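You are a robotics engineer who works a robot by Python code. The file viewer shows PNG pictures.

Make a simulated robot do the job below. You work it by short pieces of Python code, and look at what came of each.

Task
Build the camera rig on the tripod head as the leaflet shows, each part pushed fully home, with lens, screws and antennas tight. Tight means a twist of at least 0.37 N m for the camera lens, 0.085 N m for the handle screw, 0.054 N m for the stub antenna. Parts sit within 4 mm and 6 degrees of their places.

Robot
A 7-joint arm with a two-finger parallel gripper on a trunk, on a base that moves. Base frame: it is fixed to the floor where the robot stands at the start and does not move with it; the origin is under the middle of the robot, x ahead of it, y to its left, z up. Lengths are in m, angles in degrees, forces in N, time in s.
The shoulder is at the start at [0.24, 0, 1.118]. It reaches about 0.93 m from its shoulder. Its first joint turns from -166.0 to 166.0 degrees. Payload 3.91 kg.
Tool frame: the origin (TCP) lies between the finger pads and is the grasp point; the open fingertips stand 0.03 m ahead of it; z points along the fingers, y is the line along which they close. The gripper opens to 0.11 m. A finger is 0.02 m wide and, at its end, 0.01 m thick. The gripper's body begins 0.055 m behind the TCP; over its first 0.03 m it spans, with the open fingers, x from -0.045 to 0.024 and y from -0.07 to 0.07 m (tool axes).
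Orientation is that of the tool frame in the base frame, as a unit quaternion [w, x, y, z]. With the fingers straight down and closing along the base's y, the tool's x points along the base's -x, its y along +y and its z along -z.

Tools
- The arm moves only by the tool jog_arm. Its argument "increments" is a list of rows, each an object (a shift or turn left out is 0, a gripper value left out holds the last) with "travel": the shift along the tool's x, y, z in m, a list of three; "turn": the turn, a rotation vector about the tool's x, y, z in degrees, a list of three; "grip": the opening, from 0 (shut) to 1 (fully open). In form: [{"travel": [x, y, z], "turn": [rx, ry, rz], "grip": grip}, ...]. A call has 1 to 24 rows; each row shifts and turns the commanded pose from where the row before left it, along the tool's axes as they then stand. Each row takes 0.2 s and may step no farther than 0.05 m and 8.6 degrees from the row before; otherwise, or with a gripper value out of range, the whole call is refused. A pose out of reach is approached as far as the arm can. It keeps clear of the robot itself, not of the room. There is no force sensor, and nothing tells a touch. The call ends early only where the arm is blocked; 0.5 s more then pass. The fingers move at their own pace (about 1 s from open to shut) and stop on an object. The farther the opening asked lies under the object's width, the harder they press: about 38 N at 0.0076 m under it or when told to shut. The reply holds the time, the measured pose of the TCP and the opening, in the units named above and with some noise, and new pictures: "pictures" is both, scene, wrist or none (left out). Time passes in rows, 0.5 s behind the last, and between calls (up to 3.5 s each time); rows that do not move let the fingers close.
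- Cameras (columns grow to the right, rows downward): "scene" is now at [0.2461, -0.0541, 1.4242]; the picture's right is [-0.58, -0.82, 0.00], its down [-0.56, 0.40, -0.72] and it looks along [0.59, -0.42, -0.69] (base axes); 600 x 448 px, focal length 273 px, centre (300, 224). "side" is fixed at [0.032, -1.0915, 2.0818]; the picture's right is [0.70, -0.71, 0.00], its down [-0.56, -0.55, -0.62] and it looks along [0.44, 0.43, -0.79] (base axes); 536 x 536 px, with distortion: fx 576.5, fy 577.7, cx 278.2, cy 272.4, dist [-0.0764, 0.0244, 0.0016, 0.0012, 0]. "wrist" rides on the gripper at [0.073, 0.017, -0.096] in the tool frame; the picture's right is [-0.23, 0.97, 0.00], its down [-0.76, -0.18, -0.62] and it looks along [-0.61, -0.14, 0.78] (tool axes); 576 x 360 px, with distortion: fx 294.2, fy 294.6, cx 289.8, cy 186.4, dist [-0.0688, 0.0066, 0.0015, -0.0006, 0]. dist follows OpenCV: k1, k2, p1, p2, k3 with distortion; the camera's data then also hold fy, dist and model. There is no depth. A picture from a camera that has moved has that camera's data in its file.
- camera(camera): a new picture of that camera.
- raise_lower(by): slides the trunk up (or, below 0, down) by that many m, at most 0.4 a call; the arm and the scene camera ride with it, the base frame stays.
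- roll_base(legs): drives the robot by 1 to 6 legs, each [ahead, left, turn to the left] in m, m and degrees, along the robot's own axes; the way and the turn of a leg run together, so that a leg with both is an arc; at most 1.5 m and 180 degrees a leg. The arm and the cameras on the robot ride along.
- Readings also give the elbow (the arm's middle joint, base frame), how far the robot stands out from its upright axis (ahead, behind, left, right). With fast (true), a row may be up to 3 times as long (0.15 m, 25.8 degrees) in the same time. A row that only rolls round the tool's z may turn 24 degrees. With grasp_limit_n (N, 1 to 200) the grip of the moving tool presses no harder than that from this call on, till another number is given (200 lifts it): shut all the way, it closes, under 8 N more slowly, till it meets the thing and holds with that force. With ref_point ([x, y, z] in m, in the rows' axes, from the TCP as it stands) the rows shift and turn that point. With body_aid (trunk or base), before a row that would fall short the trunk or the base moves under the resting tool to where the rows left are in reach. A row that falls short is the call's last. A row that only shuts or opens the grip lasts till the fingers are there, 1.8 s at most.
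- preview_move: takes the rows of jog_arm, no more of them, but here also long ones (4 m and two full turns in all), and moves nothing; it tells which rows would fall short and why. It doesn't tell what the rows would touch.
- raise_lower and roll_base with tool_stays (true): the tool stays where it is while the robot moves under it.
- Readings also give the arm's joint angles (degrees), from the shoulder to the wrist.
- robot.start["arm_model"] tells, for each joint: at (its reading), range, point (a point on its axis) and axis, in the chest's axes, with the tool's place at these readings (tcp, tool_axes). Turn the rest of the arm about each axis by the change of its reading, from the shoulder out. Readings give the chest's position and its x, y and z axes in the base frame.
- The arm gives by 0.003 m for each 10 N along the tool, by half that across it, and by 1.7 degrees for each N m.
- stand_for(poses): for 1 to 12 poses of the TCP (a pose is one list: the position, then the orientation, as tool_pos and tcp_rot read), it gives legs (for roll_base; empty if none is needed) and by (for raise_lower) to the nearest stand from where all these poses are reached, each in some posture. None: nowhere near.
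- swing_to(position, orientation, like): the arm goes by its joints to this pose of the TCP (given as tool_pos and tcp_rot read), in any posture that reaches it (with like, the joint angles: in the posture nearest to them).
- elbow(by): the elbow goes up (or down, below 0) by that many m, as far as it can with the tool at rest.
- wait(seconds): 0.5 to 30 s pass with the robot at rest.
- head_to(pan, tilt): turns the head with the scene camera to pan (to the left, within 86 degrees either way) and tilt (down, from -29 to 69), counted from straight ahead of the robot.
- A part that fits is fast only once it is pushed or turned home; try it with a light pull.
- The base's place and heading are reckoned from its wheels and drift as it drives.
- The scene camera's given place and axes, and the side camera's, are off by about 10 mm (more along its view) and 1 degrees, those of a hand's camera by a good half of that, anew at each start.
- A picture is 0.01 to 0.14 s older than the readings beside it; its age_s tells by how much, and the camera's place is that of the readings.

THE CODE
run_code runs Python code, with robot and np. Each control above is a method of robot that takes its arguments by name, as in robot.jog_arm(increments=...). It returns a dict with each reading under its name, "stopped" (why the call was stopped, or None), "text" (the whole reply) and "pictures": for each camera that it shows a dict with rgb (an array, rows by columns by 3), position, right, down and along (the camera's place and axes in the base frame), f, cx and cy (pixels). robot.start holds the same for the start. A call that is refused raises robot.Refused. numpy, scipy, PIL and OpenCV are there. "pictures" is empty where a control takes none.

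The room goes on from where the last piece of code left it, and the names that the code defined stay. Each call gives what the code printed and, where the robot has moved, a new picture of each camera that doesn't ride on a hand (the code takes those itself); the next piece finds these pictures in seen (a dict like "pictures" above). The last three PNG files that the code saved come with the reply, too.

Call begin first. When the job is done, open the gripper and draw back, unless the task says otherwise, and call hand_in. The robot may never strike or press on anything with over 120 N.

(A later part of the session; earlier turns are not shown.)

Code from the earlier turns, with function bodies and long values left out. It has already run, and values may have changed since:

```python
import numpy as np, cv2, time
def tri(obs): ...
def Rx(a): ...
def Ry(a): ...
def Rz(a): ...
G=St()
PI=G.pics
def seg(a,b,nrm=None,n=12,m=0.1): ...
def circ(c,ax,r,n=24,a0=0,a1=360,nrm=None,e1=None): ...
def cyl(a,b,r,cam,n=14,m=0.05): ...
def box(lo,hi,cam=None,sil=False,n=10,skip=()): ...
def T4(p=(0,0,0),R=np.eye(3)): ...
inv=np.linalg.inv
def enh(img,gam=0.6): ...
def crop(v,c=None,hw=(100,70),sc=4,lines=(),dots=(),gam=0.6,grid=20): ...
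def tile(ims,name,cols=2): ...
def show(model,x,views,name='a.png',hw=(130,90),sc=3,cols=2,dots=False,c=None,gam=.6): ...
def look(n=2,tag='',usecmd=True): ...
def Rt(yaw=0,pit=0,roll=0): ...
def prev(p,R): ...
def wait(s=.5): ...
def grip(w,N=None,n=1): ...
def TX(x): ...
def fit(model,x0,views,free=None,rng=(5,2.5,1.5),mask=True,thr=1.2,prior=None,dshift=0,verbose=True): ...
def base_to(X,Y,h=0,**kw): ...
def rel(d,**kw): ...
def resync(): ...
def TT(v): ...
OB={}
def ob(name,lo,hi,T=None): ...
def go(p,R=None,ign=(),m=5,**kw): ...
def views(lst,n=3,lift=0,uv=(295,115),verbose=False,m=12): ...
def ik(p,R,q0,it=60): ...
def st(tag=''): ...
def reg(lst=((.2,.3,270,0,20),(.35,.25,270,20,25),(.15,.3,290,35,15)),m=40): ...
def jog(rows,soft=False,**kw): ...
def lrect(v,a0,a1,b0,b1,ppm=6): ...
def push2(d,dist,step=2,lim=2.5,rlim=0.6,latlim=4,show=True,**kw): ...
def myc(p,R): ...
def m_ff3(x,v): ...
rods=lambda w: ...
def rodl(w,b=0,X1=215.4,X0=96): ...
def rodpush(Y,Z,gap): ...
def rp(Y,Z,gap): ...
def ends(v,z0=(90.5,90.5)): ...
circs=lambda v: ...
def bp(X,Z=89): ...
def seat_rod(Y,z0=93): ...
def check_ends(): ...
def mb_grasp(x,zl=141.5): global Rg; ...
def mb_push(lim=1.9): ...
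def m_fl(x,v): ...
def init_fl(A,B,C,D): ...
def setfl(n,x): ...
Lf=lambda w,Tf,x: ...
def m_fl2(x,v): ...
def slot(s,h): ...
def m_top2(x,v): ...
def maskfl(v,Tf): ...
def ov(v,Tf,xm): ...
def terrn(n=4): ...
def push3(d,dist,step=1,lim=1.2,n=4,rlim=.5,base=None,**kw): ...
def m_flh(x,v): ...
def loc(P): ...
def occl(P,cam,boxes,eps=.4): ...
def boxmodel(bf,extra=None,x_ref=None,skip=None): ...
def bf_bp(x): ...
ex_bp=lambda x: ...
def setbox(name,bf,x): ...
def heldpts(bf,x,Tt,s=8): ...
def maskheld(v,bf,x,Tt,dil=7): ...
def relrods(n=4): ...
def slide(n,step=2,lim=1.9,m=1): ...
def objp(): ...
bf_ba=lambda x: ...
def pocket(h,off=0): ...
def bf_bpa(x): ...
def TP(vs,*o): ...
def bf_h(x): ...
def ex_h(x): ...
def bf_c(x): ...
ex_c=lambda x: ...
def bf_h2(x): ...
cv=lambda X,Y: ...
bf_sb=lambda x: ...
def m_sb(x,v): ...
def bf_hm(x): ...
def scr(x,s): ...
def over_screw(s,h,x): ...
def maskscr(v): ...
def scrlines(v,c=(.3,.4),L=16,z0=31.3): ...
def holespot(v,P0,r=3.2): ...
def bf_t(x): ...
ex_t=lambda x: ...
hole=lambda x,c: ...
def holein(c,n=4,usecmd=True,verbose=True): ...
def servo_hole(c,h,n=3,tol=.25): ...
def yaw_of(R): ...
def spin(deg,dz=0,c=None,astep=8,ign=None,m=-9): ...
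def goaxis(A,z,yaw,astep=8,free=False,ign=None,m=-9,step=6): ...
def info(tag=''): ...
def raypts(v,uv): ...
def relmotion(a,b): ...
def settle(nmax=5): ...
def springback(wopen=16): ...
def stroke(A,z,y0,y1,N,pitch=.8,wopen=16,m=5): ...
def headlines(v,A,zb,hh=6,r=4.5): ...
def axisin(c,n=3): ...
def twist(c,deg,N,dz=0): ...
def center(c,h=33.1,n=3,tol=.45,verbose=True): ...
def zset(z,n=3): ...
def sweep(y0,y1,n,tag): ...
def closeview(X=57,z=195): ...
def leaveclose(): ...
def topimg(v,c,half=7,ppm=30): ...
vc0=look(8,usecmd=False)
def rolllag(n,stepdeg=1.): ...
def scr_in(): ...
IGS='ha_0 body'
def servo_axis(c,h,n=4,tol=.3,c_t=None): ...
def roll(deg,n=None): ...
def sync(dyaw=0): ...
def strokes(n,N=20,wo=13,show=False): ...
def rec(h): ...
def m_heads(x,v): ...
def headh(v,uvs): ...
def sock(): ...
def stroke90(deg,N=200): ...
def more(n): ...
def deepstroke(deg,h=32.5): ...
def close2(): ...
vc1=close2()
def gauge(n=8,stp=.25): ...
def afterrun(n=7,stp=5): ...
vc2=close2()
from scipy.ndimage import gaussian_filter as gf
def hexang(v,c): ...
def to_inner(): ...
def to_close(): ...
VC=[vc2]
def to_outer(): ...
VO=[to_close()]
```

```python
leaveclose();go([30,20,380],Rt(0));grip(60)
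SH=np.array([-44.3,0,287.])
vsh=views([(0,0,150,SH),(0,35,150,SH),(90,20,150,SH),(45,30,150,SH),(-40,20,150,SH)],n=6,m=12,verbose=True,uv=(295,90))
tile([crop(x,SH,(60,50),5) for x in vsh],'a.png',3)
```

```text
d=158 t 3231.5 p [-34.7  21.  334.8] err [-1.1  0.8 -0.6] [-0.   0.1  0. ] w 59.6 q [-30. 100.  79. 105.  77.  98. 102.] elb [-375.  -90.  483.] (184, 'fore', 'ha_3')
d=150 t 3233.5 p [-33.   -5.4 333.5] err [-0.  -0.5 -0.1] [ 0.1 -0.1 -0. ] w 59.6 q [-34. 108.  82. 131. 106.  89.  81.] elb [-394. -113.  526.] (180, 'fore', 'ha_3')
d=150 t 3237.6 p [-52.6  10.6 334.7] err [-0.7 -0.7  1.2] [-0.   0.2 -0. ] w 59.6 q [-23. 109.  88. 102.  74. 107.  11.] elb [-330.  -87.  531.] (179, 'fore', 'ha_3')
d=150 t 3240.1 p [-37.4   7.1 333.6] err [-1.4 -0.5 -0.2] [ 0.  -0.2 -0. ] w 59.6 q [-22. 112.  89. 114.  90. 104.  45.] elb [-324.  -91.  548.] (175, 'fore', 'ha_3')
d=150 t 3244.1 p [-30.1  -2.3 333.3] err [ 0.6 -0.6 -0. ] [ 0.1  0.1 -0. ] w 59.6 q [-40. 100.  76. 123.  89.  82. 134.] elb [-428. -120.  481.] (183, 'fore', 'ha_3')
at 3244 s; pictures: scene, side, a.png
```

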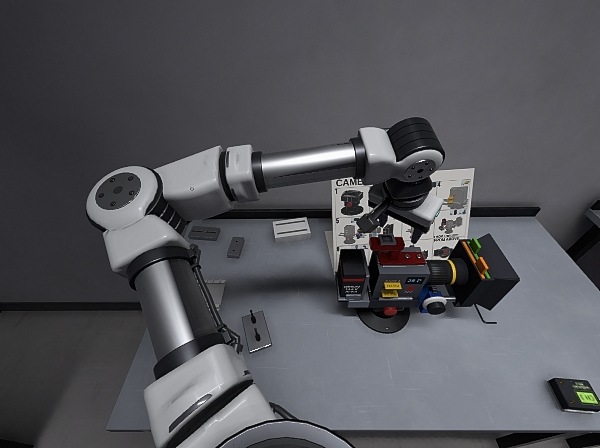

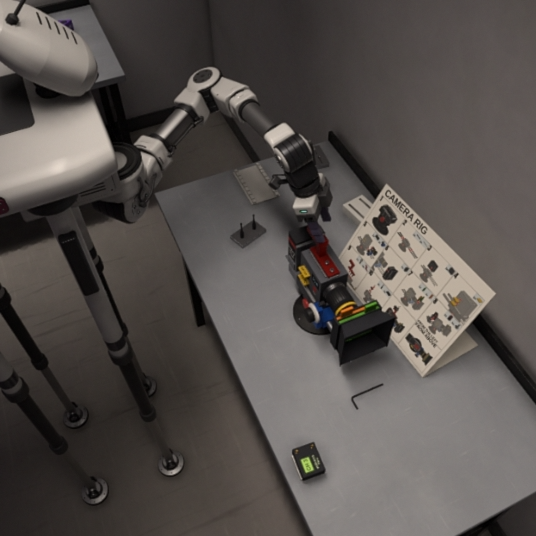

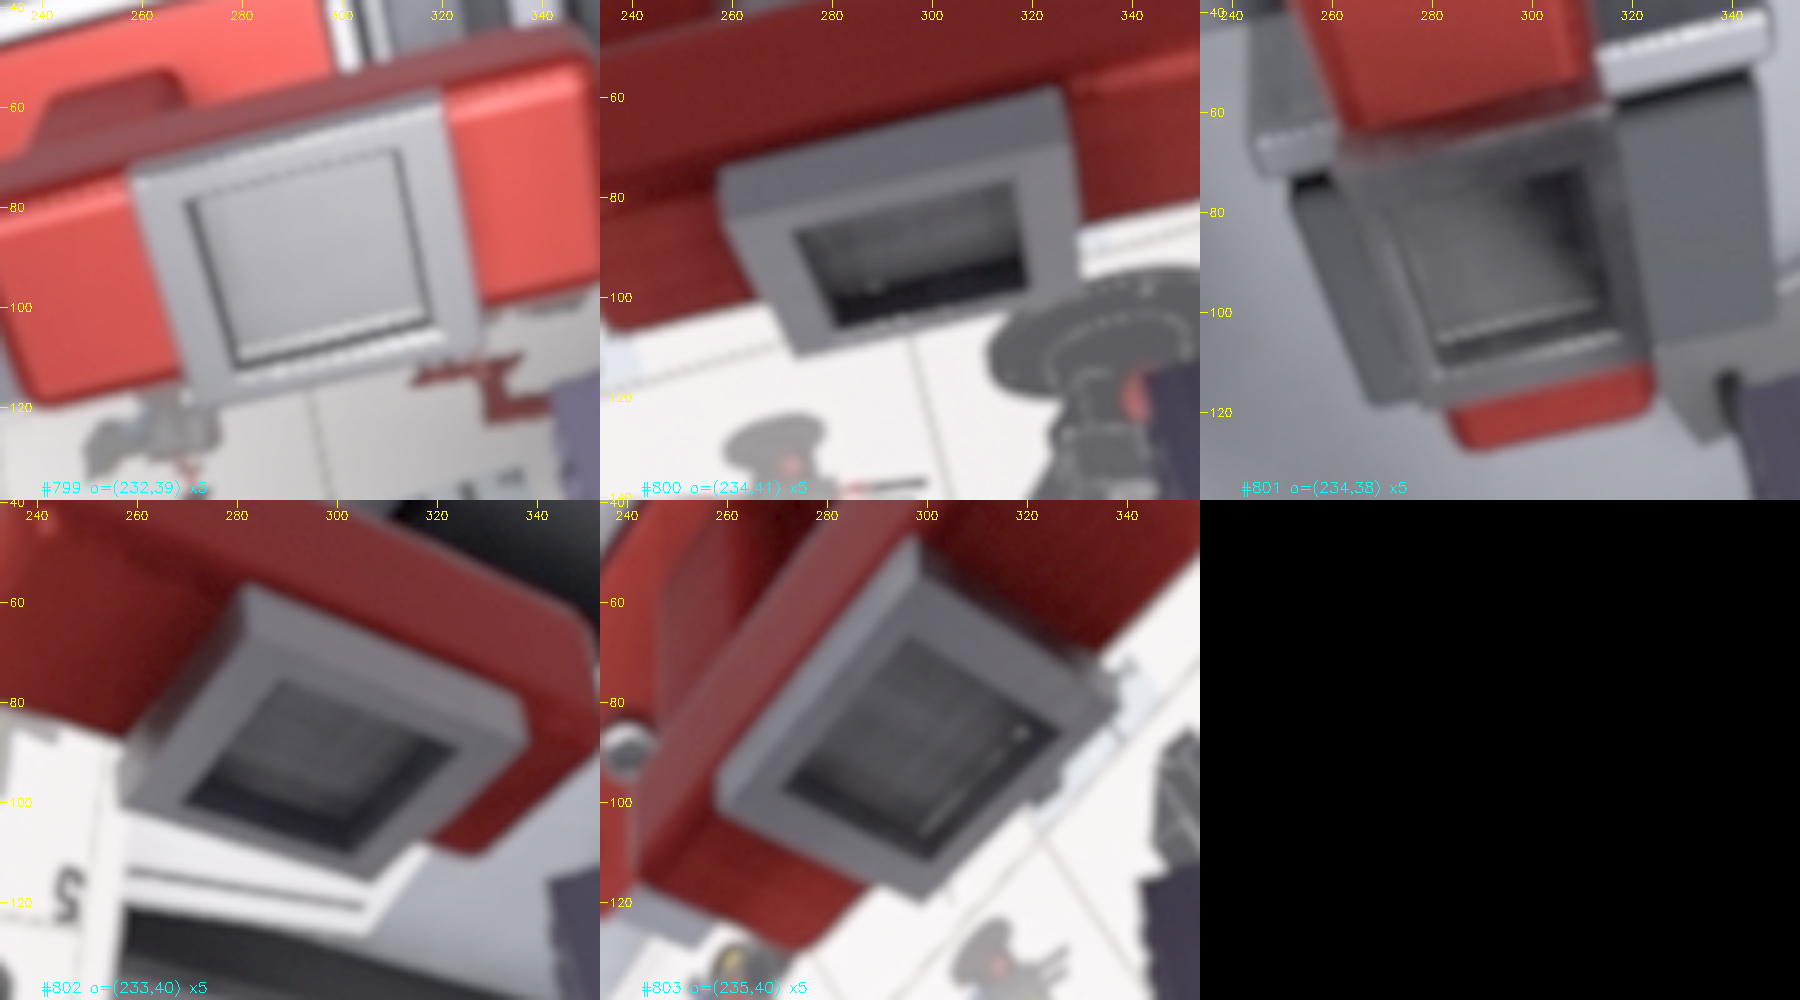

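```python
def bf_s(x): return [([-x['L']/2,-x['W']/2,-x['H']],[x['L']/2,x['W']/2,0],('z-',),10),([x['g0'],-x['Wg']/2,-x['H']-x['Hg']],[x['g1'],x['Wg']/2,-x['H']],('x','y','z'),8)]
def ex_s(x):
    up=[np.array([0,0,1.])];l=x['Lk']/2;w=x['Wk']/2;c=x['cx'];d=x['cy']
    return [seg([c-l,d+s*w,0],[c+l,d+s*w,0],up,10) for s in(1,-1)]+[seg([c+s*l,d-w,0],[c+s*l,d+w,0],up,10) for s in(1,-1)]
xsh=dict(x=-44.5,y=0,z=287.5,a=0.1,L=32,W=25.5,H=6.5,g0=-31.7,g1=35,Wg=26,Hg=17.7,Lk=21.3,Wk=19.7,cx=0,cy=0)
m_s=boxmodel(bf_s,ex_s,dict(xsh))
xsh=fit(m_s,xsh,vsh,'x y z a L W Lk Wk cx cy',rng=(3,2,1.5),dshift=.6)
show(m_s,xsh,vsh,hw=(60,50),sc=5,cols=3)
```

```text
fit n [96, 100, 99, 109, 109] med 0.21 x=-45.28(0.36) y=-0.01(0.49) z=288.58(0.60) a=0.38(0.12) L=31.75(0.15) W=24.91(0.14) Lk=20.92(0.12) Wk=19.09(0.12) cx=0.13(0.05) cy=0.18(0.05)
 shifts [[-0.6, -0.6, 1.4], [0.2, 0.1, 0.3], [-0.3, 0.2, -0.1], [0.4, 0.4, -0.6], [0.2, -0.3, -0.2]]
at 3244 s; pictures: a.png
```

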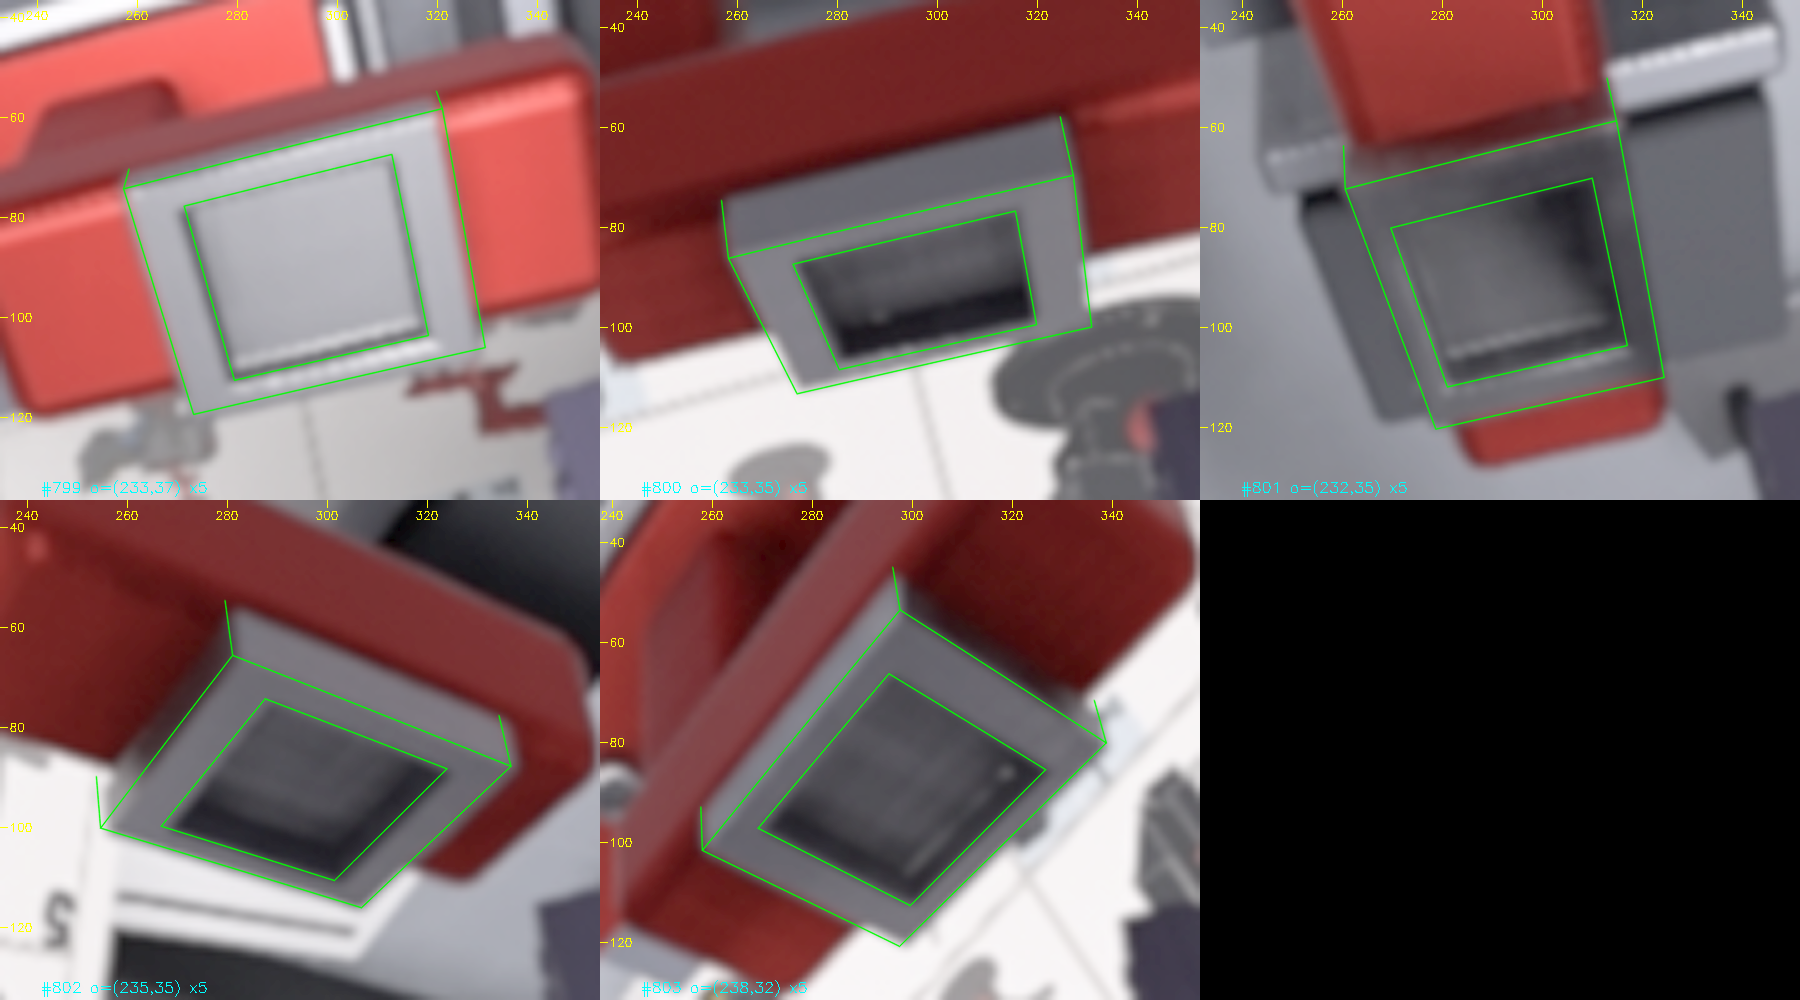

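```python
go([-30,-10,400],Rt(-10,10));go([-100,-60,430],Rt(10));st()
base_to(-227,-750);base_to(60,-750);st()
go([60,-60,420],Rt(10));D=reg(((.2,.3,270,0,20),(.45,.2,280,20,15),(.75,.25,270,0,20)));print(np.round(D,3));st()
```

```text
t 3246.9 p [-101.1  -61.1  431. ] err [-1. -1.  1.] [ 0.1 -0.3  0.2] w 59.6 q [-46. 112.  66. 117.  59.  99.  91.] elb [-442. -160.  557.] (292, 'fore', 'ha_3')
base [-227.  -748.7   -0.1] shoulder [-231. -507.  410.]
base [  52.  -749.8   -0.5] shoulder [  55. -508.  410.]
 t 3253.1 p [ 186.3 -159.   429.8] err [ 0.4 -1.1  0.3] [-0.1  0.1  0. ] w 59.6 q [-46. 112.  66. 117.  59.  99.  91.] elb [-155. -254.  558.] (301, 'fore', 'ha_3')
drift [-7.1   0.47] 0.373 [422, 318, 297]
[[-0.03 -0.07  0.24 -0.01  0.05  0.02]
 [ 0.03 -0.24  0.91  0.01  0.06 -0.03]
 [-0.    0.35 -0.09 -0.04 -0.04 -0.  ]]
base [  49.8 -748.9   -0.1]
[[ 1.    -0.007  0.    -7.098]
 [ 0.007  1.     0.     0.47 ]
 [ 0.     0.     1.     0.   ]
 [ 0.     0.     0.     1.   ]]
 t 3261.3 p [162.6 166.5 320.1] err [-0.6  1.   0.5] [ 0.1 -0.2  0.1] w 59.6 q [-26. 100.  88.  72.  96.  82. 132.] elb [ -74. -176.  474.] (154, 'fore', 'ha_3')
at 3261 s; pictures: scene, side
```

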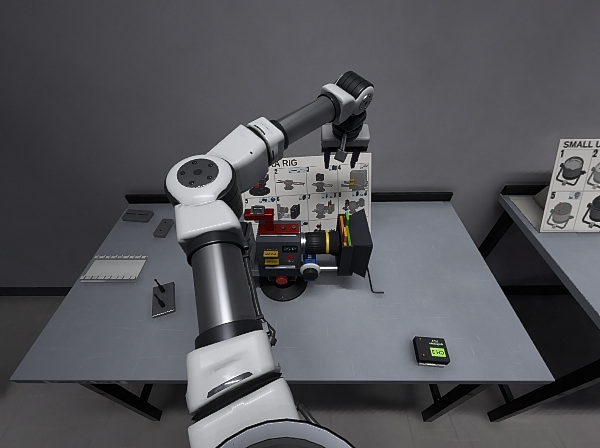

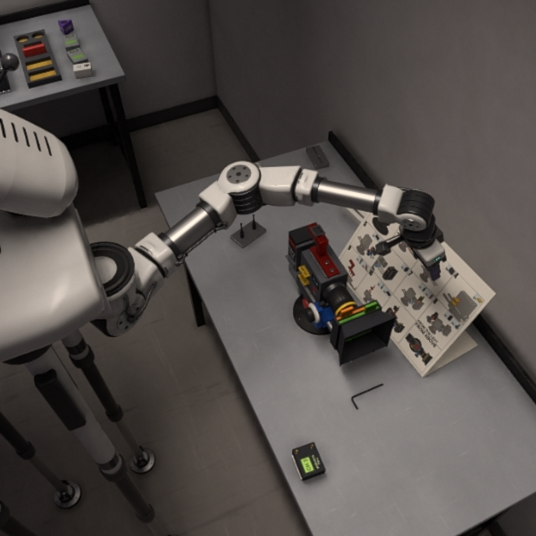

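```python
go([200,60,380],Rt(0));go([375,-150,300],Rt(0));grip(80)
RX=np.array([375,-213,15.]);print(OB['rx'])
vrx=views([(0,0,190,RX),(0,40,190,RX),(45,30,190,RX),(90,10,190,RX),(90,45,190,RX),(-50,35,190,RX)],n=6,m=14,verbose=True,uv=(295,95))
tile([crop(x,RX,(75,62),4,gam=.45) for x in vrx],'a.png',3)
```

```text
(array([[   1.,    0.,    0., -375.],
       [   0.,    1.,    0.,  213.],
       [   0.,    0.,    1.,    0.],
       [   0.,    0.,    0.,    1.]]), array([-39. , -31. ,  -4.5]), array([39. , 31. , 30.5]))
d=190 t 3268.7 p [ 382.2 -205.8   91.4] err [-0.7  0.6 -0.6] [-0.2  0.   0. ] w 79.8 q [ -8.  88. 105. 112.  98.  76.  75.] elb [  37. -148.  386.] (94, 'fore', 'mbh')
d=190 t 3270.9 p [ 382.5 -258.1   79.6] err [-0.7 -0.2  0.7] [-0.3 -0.1  0. ] w 79.8 q [ 12.  92. 121. 126. 131.  97.  35.] elb [ 158. -162.  403.] (131, 'upper', 'mbh')
d=190 t 3273.4 p [ 405.  -232.5   86.1] err [ 0.8 -1.7  0.6] [ 0.1  0.3 -0.2] w 79.8 q [ 14.  90. 111. 105. 103.  99.  14.] elb [ 169. -166.  391.] (122, 'upper', 'mbh')
d=190 t 3276.1 p [ 383.1 -206.    92.3] err [ 1.  -1.1 -0.2] [-0.2 -0.2 -0.3] w 79.8 q [ -3.  84. 102. 106.  96.  90. -14.] elb [  67. -149.  359.] (86, 'fore', 'mbh')
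d=190 t 3278.2 p [ 426.4 -204.4   74.4] err [1.2 0.3 0. ] [-0.3  0.1  0.2] w 79.8 q [ 28.  87. 118.  69.  78. 108.  -5.] elb [ 246. -207.  380.] (140, 'fore', 'mbh')
d=190 t 3283.9 p [ 350.1 -244.8   83.4] err [-0.3 -0.3  1.1] [ 0.1  0.4 -0. ] w 79.8 q [ -8. 103. 130. 138. 154.  58.  73.] elb [  31. -152.  472.] (155, 'fore', 'mbh')
at 3284 s; pictures: scene, side, a.png
```

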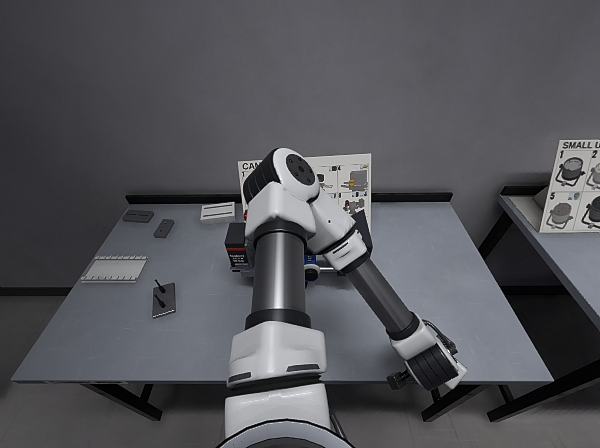

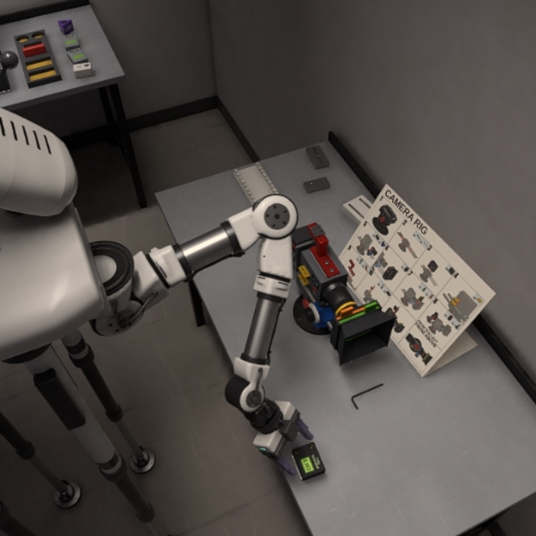

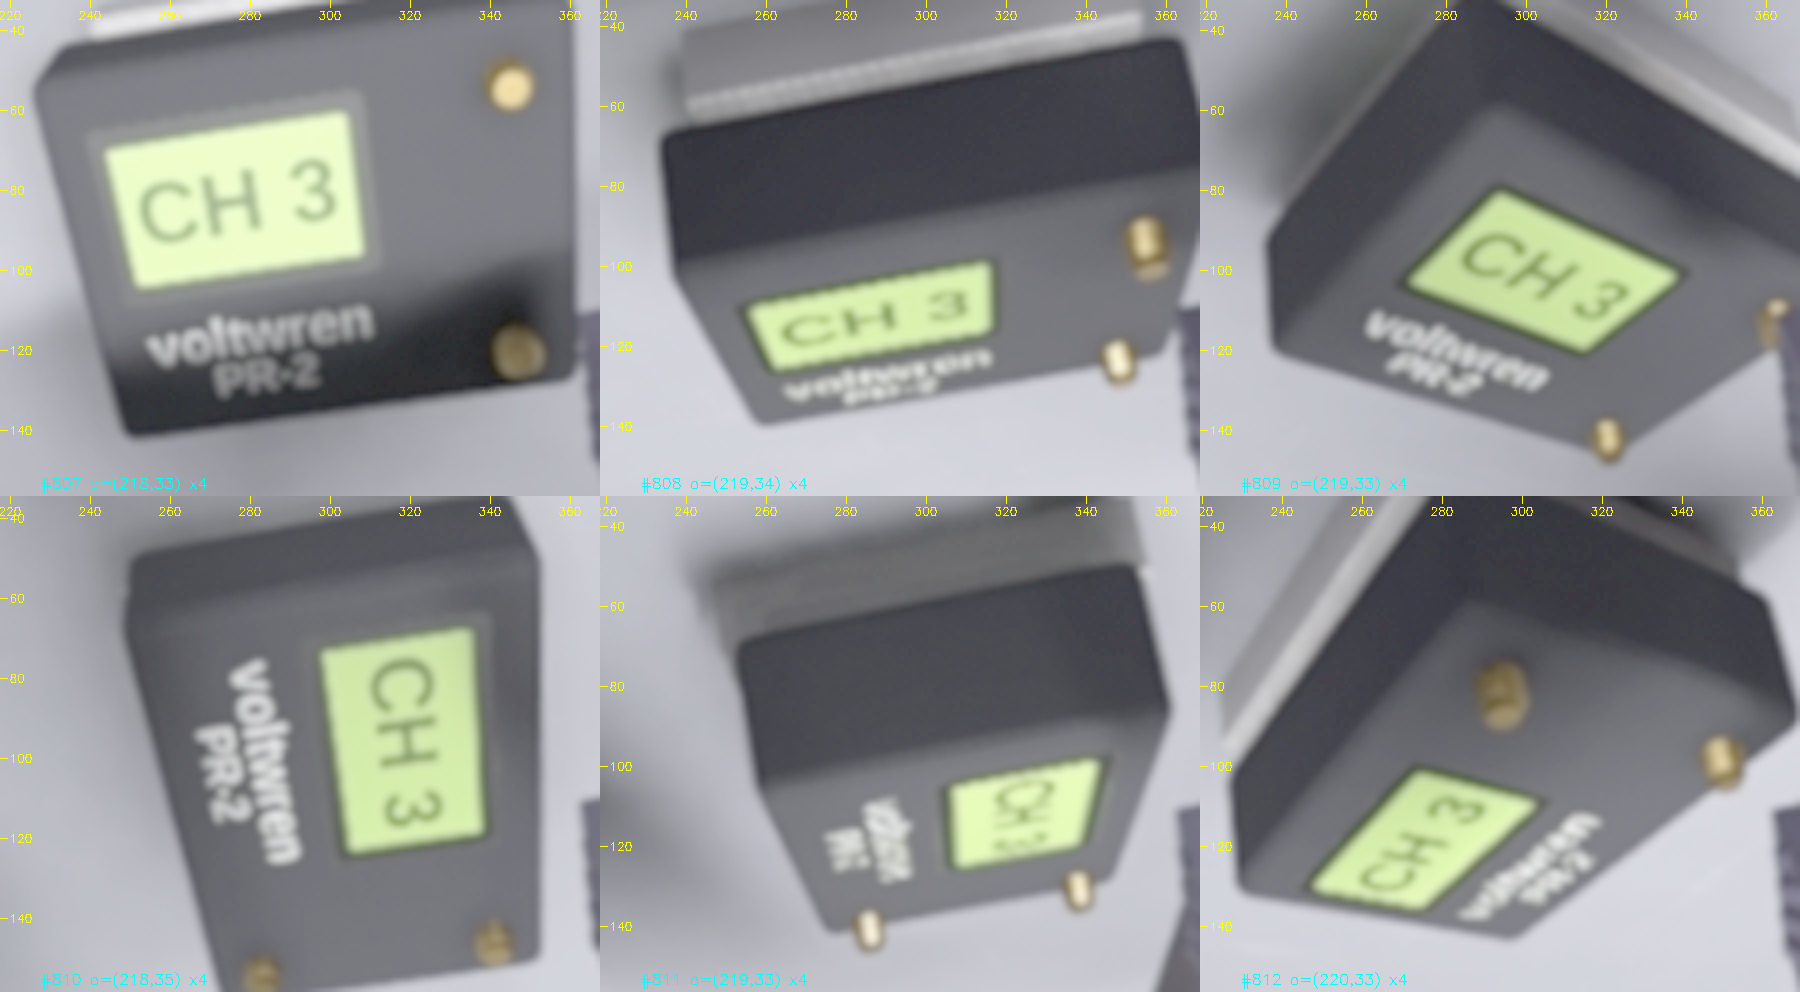

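```python
def U(i,X,Y):
    v=vrx[i];x0,y0,sc=v['_crop'];return (v,(x0+(X-600*(i%3)+.5)/sc-.5,y0+(Y-496*(i//3)+.5)/sc-.5))
for nm,o in dict(studN=[U(0,511,90),U(1,1151,266),U(4,1080,900),U(5,1503,712)],studF=[U(0,519,358),U(1,1120,378),U(2,1609,456),U(4,871,944),U(5,1724,780)],
  cFR=[U(0,125,438),U(1,757,426),U(2,1273,350),U(5,1516,940)],cNR=[U(0,36,88),U(1,672,270),U(4,1171,712),U(5,1238,890)],cNRb=[U(1,660,135),U(4,1138,565)],
  scr1=[U(0,105,150),U(1,747,305),U(2,1500,189),U(3,472,628),U(4,1102,758),U(5,1311,888)],scr2=[U(0,365,255),U(1,992,331),U(2,1584,354),U(3,346,855),U(4,955,868),U(5,1538,802)]).items():
    X,r=tri(o);print(nm,X.round(1),r.round(1))
tile([crop(x,RX,(100,80),3,gam=.45) for x in vrx],'a.png',3)
```

```text
studN [ 342.8 -235.9   36.8] [0.6 1.2 1.3 0.6]
studF [ 346.1 -198.5   36.9] [1.  0.7 0.5 0.5 0.6]
cFR [ 406.8 -195.5   30.8] [1.3 0.6 0.2 0.9]
cNR [ 402.3 -248.8   30.4] [0.7 0.4 0.6 0.8]
cNRb [ 401.9 -249.1    9.9] [0.8 0.8]
scr1 [ 395.8 -239.5   32.1] [0.5 0.9 0.1 0.7 0.9 0.9]
scr2 [ 364.8 -216.6   32.5] [1.1 0.9 0.7 0.7 0.4 0.8]
at 3284 s; pictures: a.png
```

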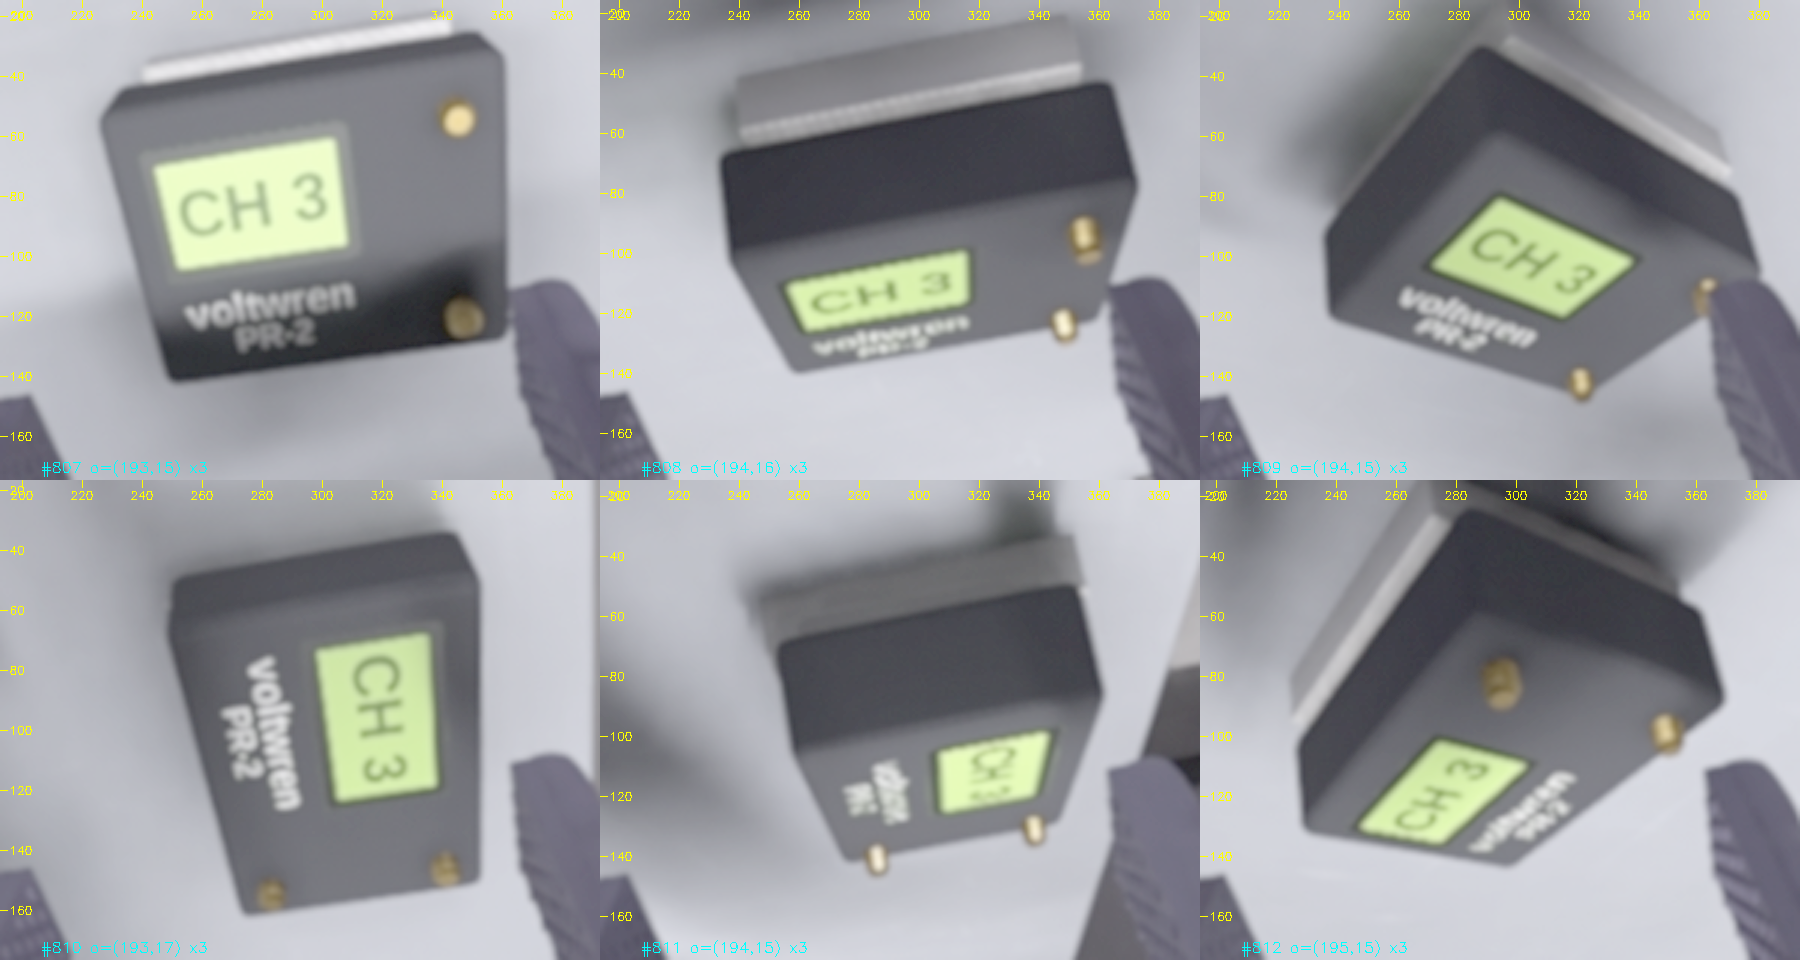

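```python
def bf_r(x): return [([-x['L']/2,-x['W']/2,-x['H']],[x['L']/2,x['W']/2,0],(),10)]
def m_r(x,v):
    T=m_r.T(x,v)
    def ef(cam):
        E=box([-x['L']/2,-x['W']/2,-x['H']],[x['L']/2,x['W']/2,0],sil=True,n=12)
        up=[np.array([0,0,1.])];z=x['dz']
        E+=[seg([x['d0'],y,z],[x['d1'],y,z],up,8) for y in (x['e0'],x['e1'])]+[seg([a,x['e0'],z],[a,x['e1'],z],up,6) for a in (x['d0'],x['d1'])]
        if x.get('studs',1):
          for s in (1,-1):
            c=np.array([x['sx'],s*x['sy']+x['so'],0]);E+=cyl(c+[0,0,1],c+[0,0,x['sh']],x['sr'],cam,n=3)
            w=cam-c;w[2]=0;w/=np.linalg.norm(w);E+=[circ(c+[0,0,x['sh']],[0,0,1],x['sr'],6,100,260,e1=w),circ(c,[0,0,1],x['sr'],6,-70,70,e1=w)]
        return E
    return T,ef
m_r.T=lambda x,v:TX(x)
xr=dict(x=370.5,y=-219.3,z=31,a=175.2,L=71,W=54.5,H=22,dz=.8,d0=-27,d1=5.7,e0=-2.2,e1=18.2,sx=26.3,sy=18.7,so=0,sh=6,sr=3)
xr=fit(m_r,xr,vrx,'x y z a L W H',rng=(4,3,2),dshift=.6)
xr=fit(m_r,xr,vrx,'x y z a L W H dz d0 d1 e0 e1 sx sy so sh sr',rng=(3,2,1.5),dshift=.6)
show(m_r,xr,vrx,hw=(100,80),sc=3,cols=3,gam=.45)
```

```text
fit n [126, 120, 112, 132, 127, 129] med 0.31 x=370.16(0.53) y=-218.64(0.63) z=30.36(0.41) a=175.33(0.07) L=70.42(0.14) W=54.36(0.12) H=22.52(0.08)
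 shifts [[-1.0, 0.5, 0.8], [0.5, -1.5, -0.8], [0.9, -0.5, -0.1], [-0.3, 0.9, 0.1], [0.6, 1.0, -0.5], [-1.1, -0.9, 0.4]]
fit n [127, 130, 113, 136, 131, 134] med 0.19 x=370.60(0.46) y=-219.26(0.45) z=31.20(0.48) a=175.34(0.07) L=69.97(0.26) W=53.85(0.20) H=22.15(0.11) dz=1.12(0.07) d0=-27.05(0.12) d1=5.26(0.08) e0=-1.96(0.07) e1=17.68(0.09) sx=26.35(0.12) sy=18.80(0.10) so=-0.53(0.09) sh=6.51(0.11) sr=1.85(0.06)
 shifts [[-0.4, 0.4, 0.5], [1.0, -0.8, -0.3], [0.6, -0.1, 0.1], [-0.8, 0.4, -0.6], [-0.6, 0.5, -0.2], [0.3, -0.8, 0.7]]
at 3284 s; pictures: a.png
```

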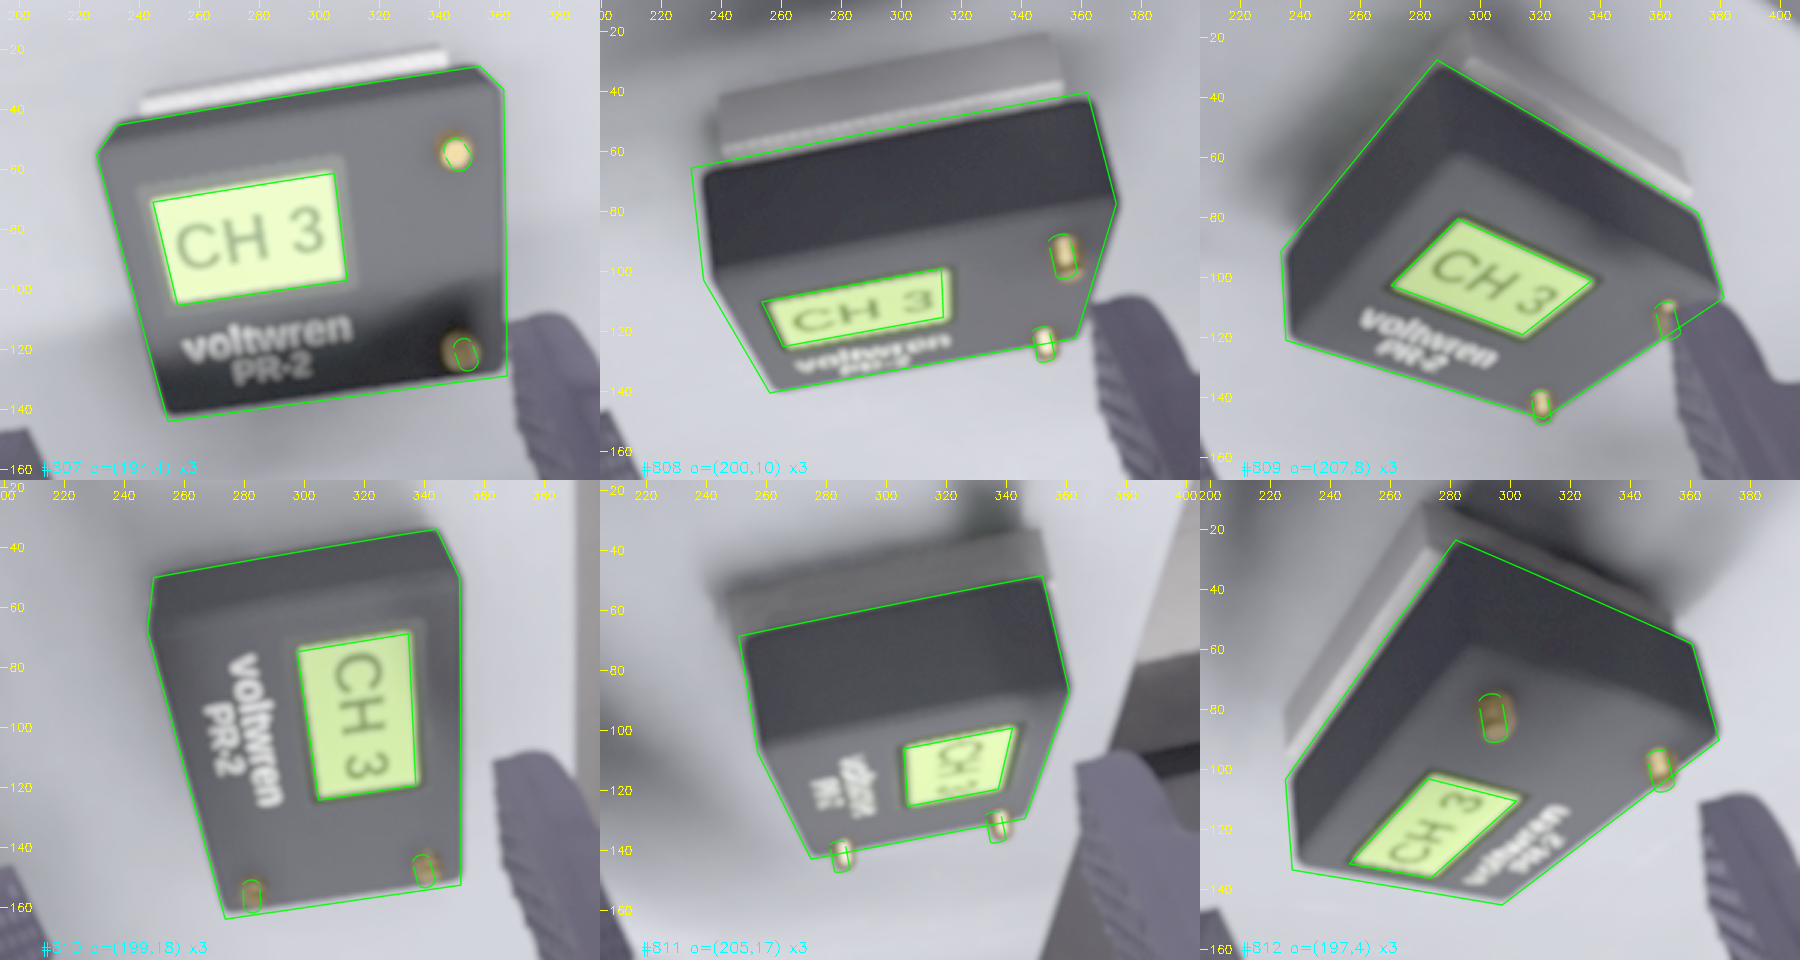

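```python
ims=[lrect(PI[13],.25,.5,.68,.99,6),lrect(PI[14],.5,.75,.68,.99,6),lrect(PI[15],.74,.99,.68,.99,6)]
tile([enh(i,.8) for i in ims],'a.png',3)
```

```text
at 3284 s; pictures: a.png
```

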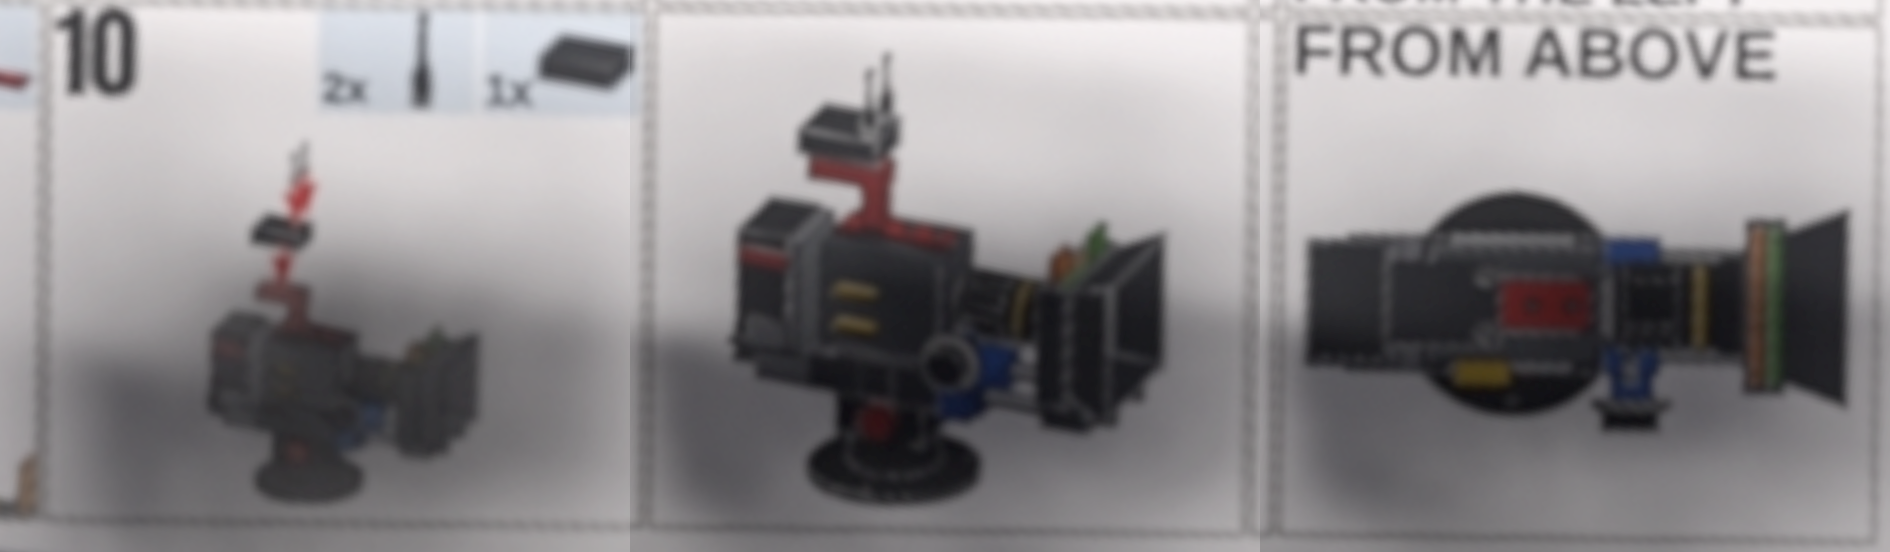

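```python
OB.pop('rx');ob('rx',[-35,-27,-22],[35,27,0],TX(xr));ob('rxs',[-36,-31,-36],[36,31,-22],TX(xr));ob('rxp',[23,-22,0],[30,22,7],TX(xr))
go([350,-245,200],Rt(-30,15));go([370,-219,200],Rt(40));go([370,-219,200],Rt(110));st()
Rr=Rt(xr['a']);print(prev([370.6,-219.3,140],Rr)[:200])
go([370.6,-219.3,160],Rr);grip(92);st()
for y in (0,180,90,270): 
    try: print(y,ik(np.array([-45,0,325.]),Rt(y)))
    except Exception as e: print(e)
```

```text
t 3291.1 p [ 371.1 -220.4  200.2] err [ 1.1 -1.4  0.2] [-0.2  0.3  0. ] w 79.8 q [ -9. 108. 103. 118.  79.  70. -35.] elb [  33. -162.  522.] (193, 'fore', 'mbh')
every row is in reach
 t 3294.4 p [ 372.1 -219.9  159.4] err [ 1.4 -0.5 -0.6] [-0.1 -0.  -0.2] w 91.6 q [  -6.  109.  111.  118.   81.   63. -102.] elb [  50. -162.  522.] (171, 'fore', 'mbh')
ik() missing 1 required positional argument: 'q0'
ik() missing 1 required positional argument: 'q0'
ik() missing 1 required positional argument: 'q0'
ik() missing 1 required positional argument: 'q0'
at 3294 s; pictures: scene, side
```

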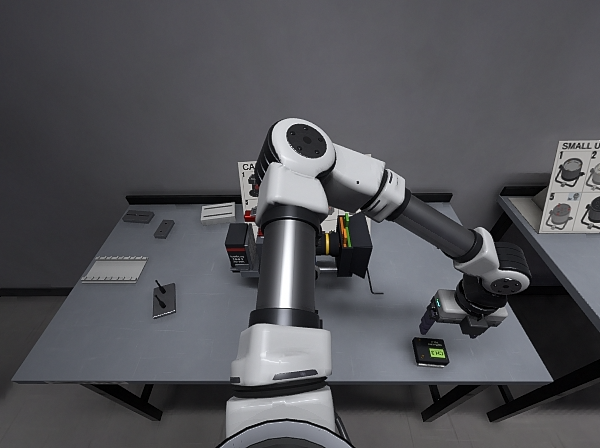

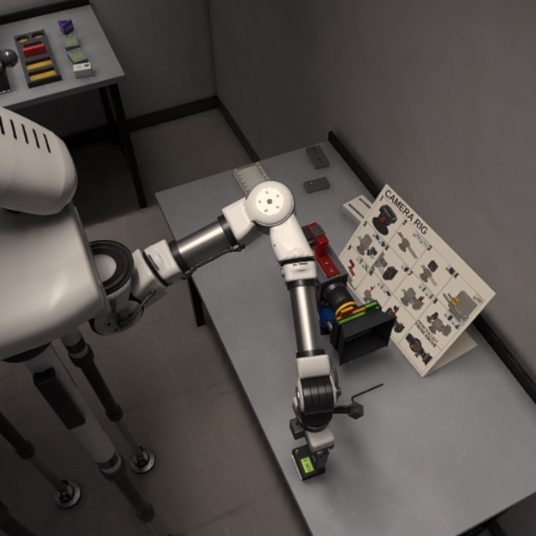

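```python
xr['studs']=0;V=[]
for z in (85,47):
    go([xr['x'],xr['y'],z]-Rt(xr['a'])[:,1]*.4 if 0 else np.array([xr['x'],xr['y'],z])-Rt(xr['a'])[:,1]*.4,Rt(xr['a']),step=12,m=4);wait(1);v=look(5,usecmd=False)
    xr=fit(m_r,xr,[v],'x y z a',rng=(3,2,1.5),prior={'z':(31.2,.4)});print((inv(TT(v))@TX(xr))[:3,3].round(2));V.append(v)
show(m_r,xr,V,hw=(130,100),sc=3.5,cols=2,gam=.45)
```

```text
fit n [98] med 0.16 x=371.07(0.06) y=-219.38(0.09) z=30.75(0.19) a=175.38(0.18)
[ 1.47  0.78 53.31]
fit n [97] med 0.15 x=371.27(0.05) y=-218.78(0.08) z=30.94(0.13) a=175.34(0.16)
[ 0.81  0.84 16.36]
at 3299 s; pictures: scene, side, a.png
```

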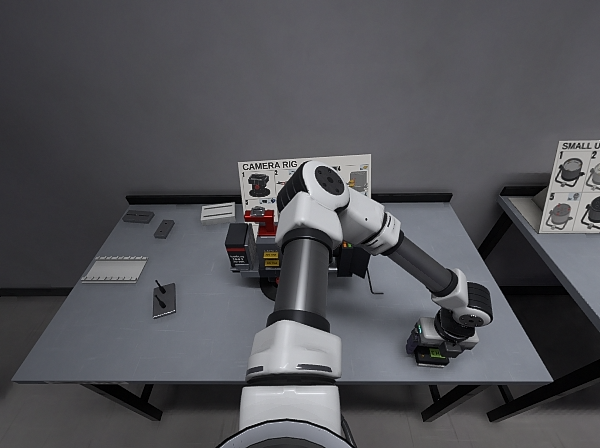

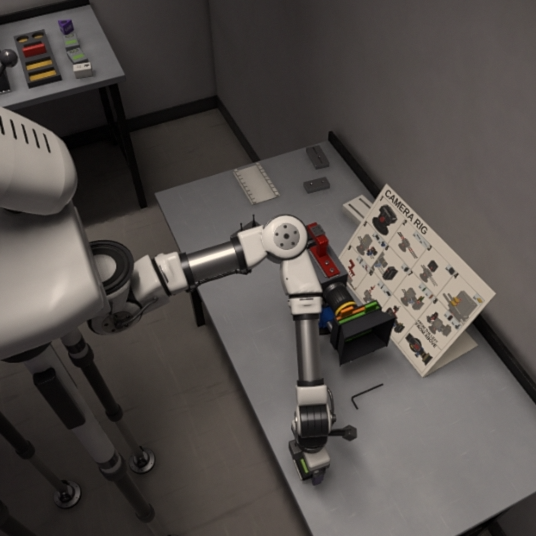

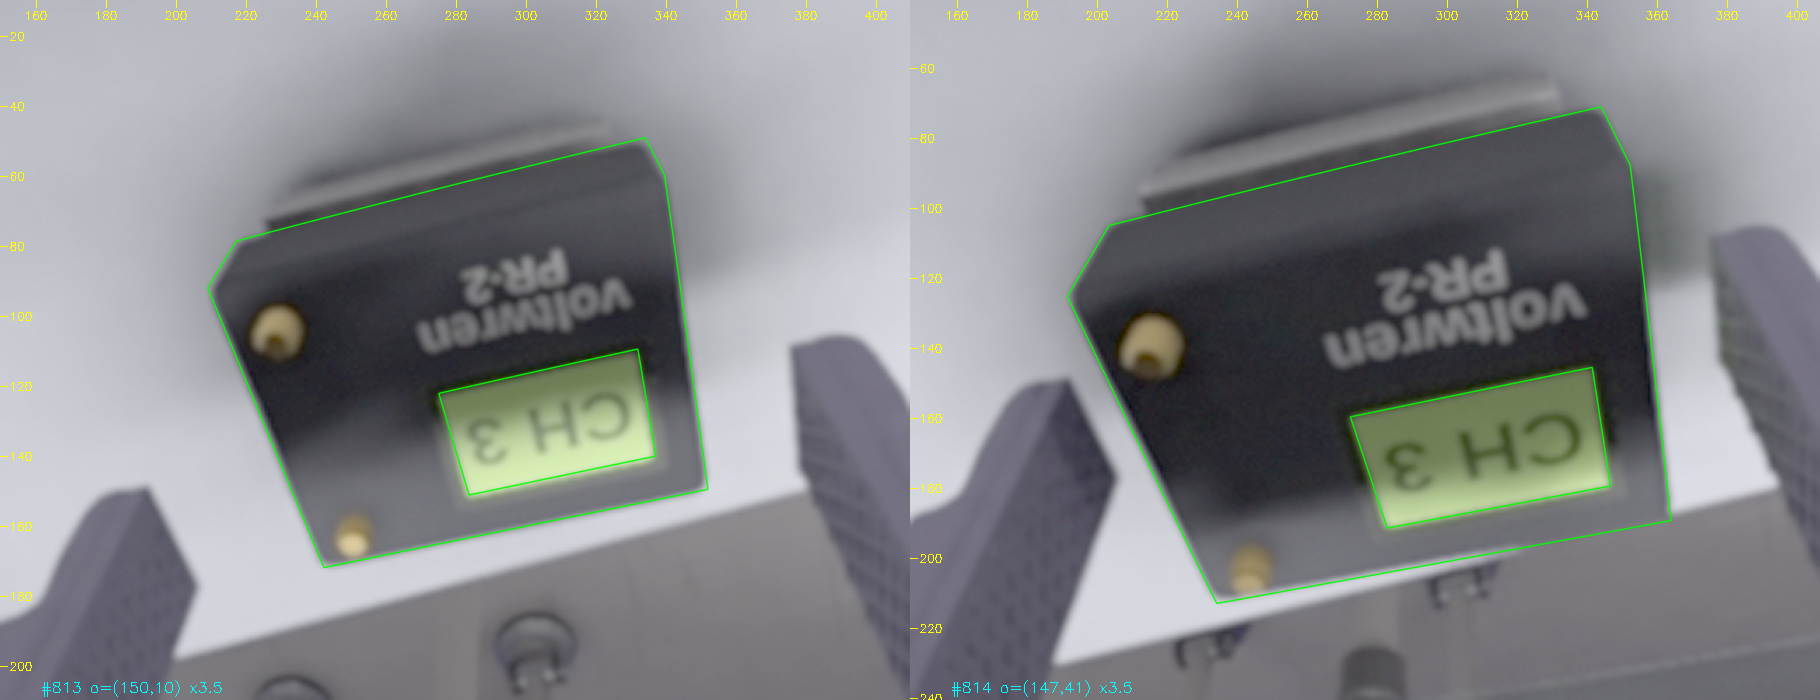

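```python
go(G.p+G.R@[.8,.4,3],step=3,m=2,free=False);grip(74,n=2);grip(0,N=8,n=7);st('soft');grip(0,N=200,n=3);st('firm')
ok=push2([0,0,1],16,step=4,lim=2.5,ign='rx rxs rxp',m=0);print(ok)
if ok: rel([0,0,60],step=15,ign='rx rxs rxp',m=0)
wait(1);vh=look(8,usecmd=False)
def m_rh(x,v):
    T,ef=m_r(x,v);return TT(v)@T4([x['x'],x['y'],x['z']],Rx(180)@Rz(x['a'])@Ry(x.get('b',0))@Rx(x.get('c',0))),ef
Trh=lambda x:T4([x['x'],x['y'],x['z']],Rx(180)@Rz(x['a'])@Ry(x.get('b',0))@Rx(x.get('c',0)))
print((Rt(175.3).T@Rz(175.3)).round(2),(Rx(180)@Rz(90)).round(2))
xrh=dict(xr,x=0,y=.4,z=13.4,a=90,b=0,c=0)
xrh=fit(m_rh,xrh,[vh],'x y z a',rng=(3,2,1.5),prior={'z':(13.4,.6)})
show(m_rh,xrh,[vh],hw=(150,110),sc=4,gam=.45)
```

```text
soft t 3303.3 p [ 371.8 -218.2   43.9] err [ 0.6  0.3 -0.1] [-0.1 -0.  -0.2] w 71.9 q [  -1.   98.  123.  112.   94.   57. -105.] elb [  77. -148.  449.] (101, 'fore', 'mbh')
firm t 3304.0 p [ 371.8 -218.2   43.9] err [ 0.6  0.3 -0.1] [-0.1 -0.  -0.2] w 71.3 q [  -1.   98.  123.  112.   94.   57. -105.] elb [  77. -148.  449.] (101, 'fore', 'mbh')
s 4.0 at [ 370.8 -219.3   48.2] lag -0.2 lat [-0.4 -0.7  0. ] drot [-0.  0.  0.] w 71.2
s 8.0 at [ 370.  -219.5   52.3] lag -0.3 lat [-1.2 -0.9  0. ] drot [-0.   0.1 -0. ] w 71.2
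s 12.0 at [ 370.5 -219.2   56.4] lag -0.4 lat [-0.7 -0.6  0. ] drot [ 0.1  0.  -0.1] w 71.2
s 16.0 at [ 370.2 -219.2   61. ] lag -1.0 lat [-0.9 -0.7  0. ] drot [ 0.1  0.  -0. ] w 71.2
True
[[ 0. -1.  0.]
 [-1. -0.  0.]
 [ 0.  0. -1.]] [[ 0. -1.  0.]
 [-1. -0. -0.]
 [ 0.  0. -1.]]
fit n [81] med 0.15 x=-0.23(0.09) y=0.52(0.05) z=13.20(0.16) a=90.08(0.17)
at 3309 s; pictures: scene, side, a.png
```

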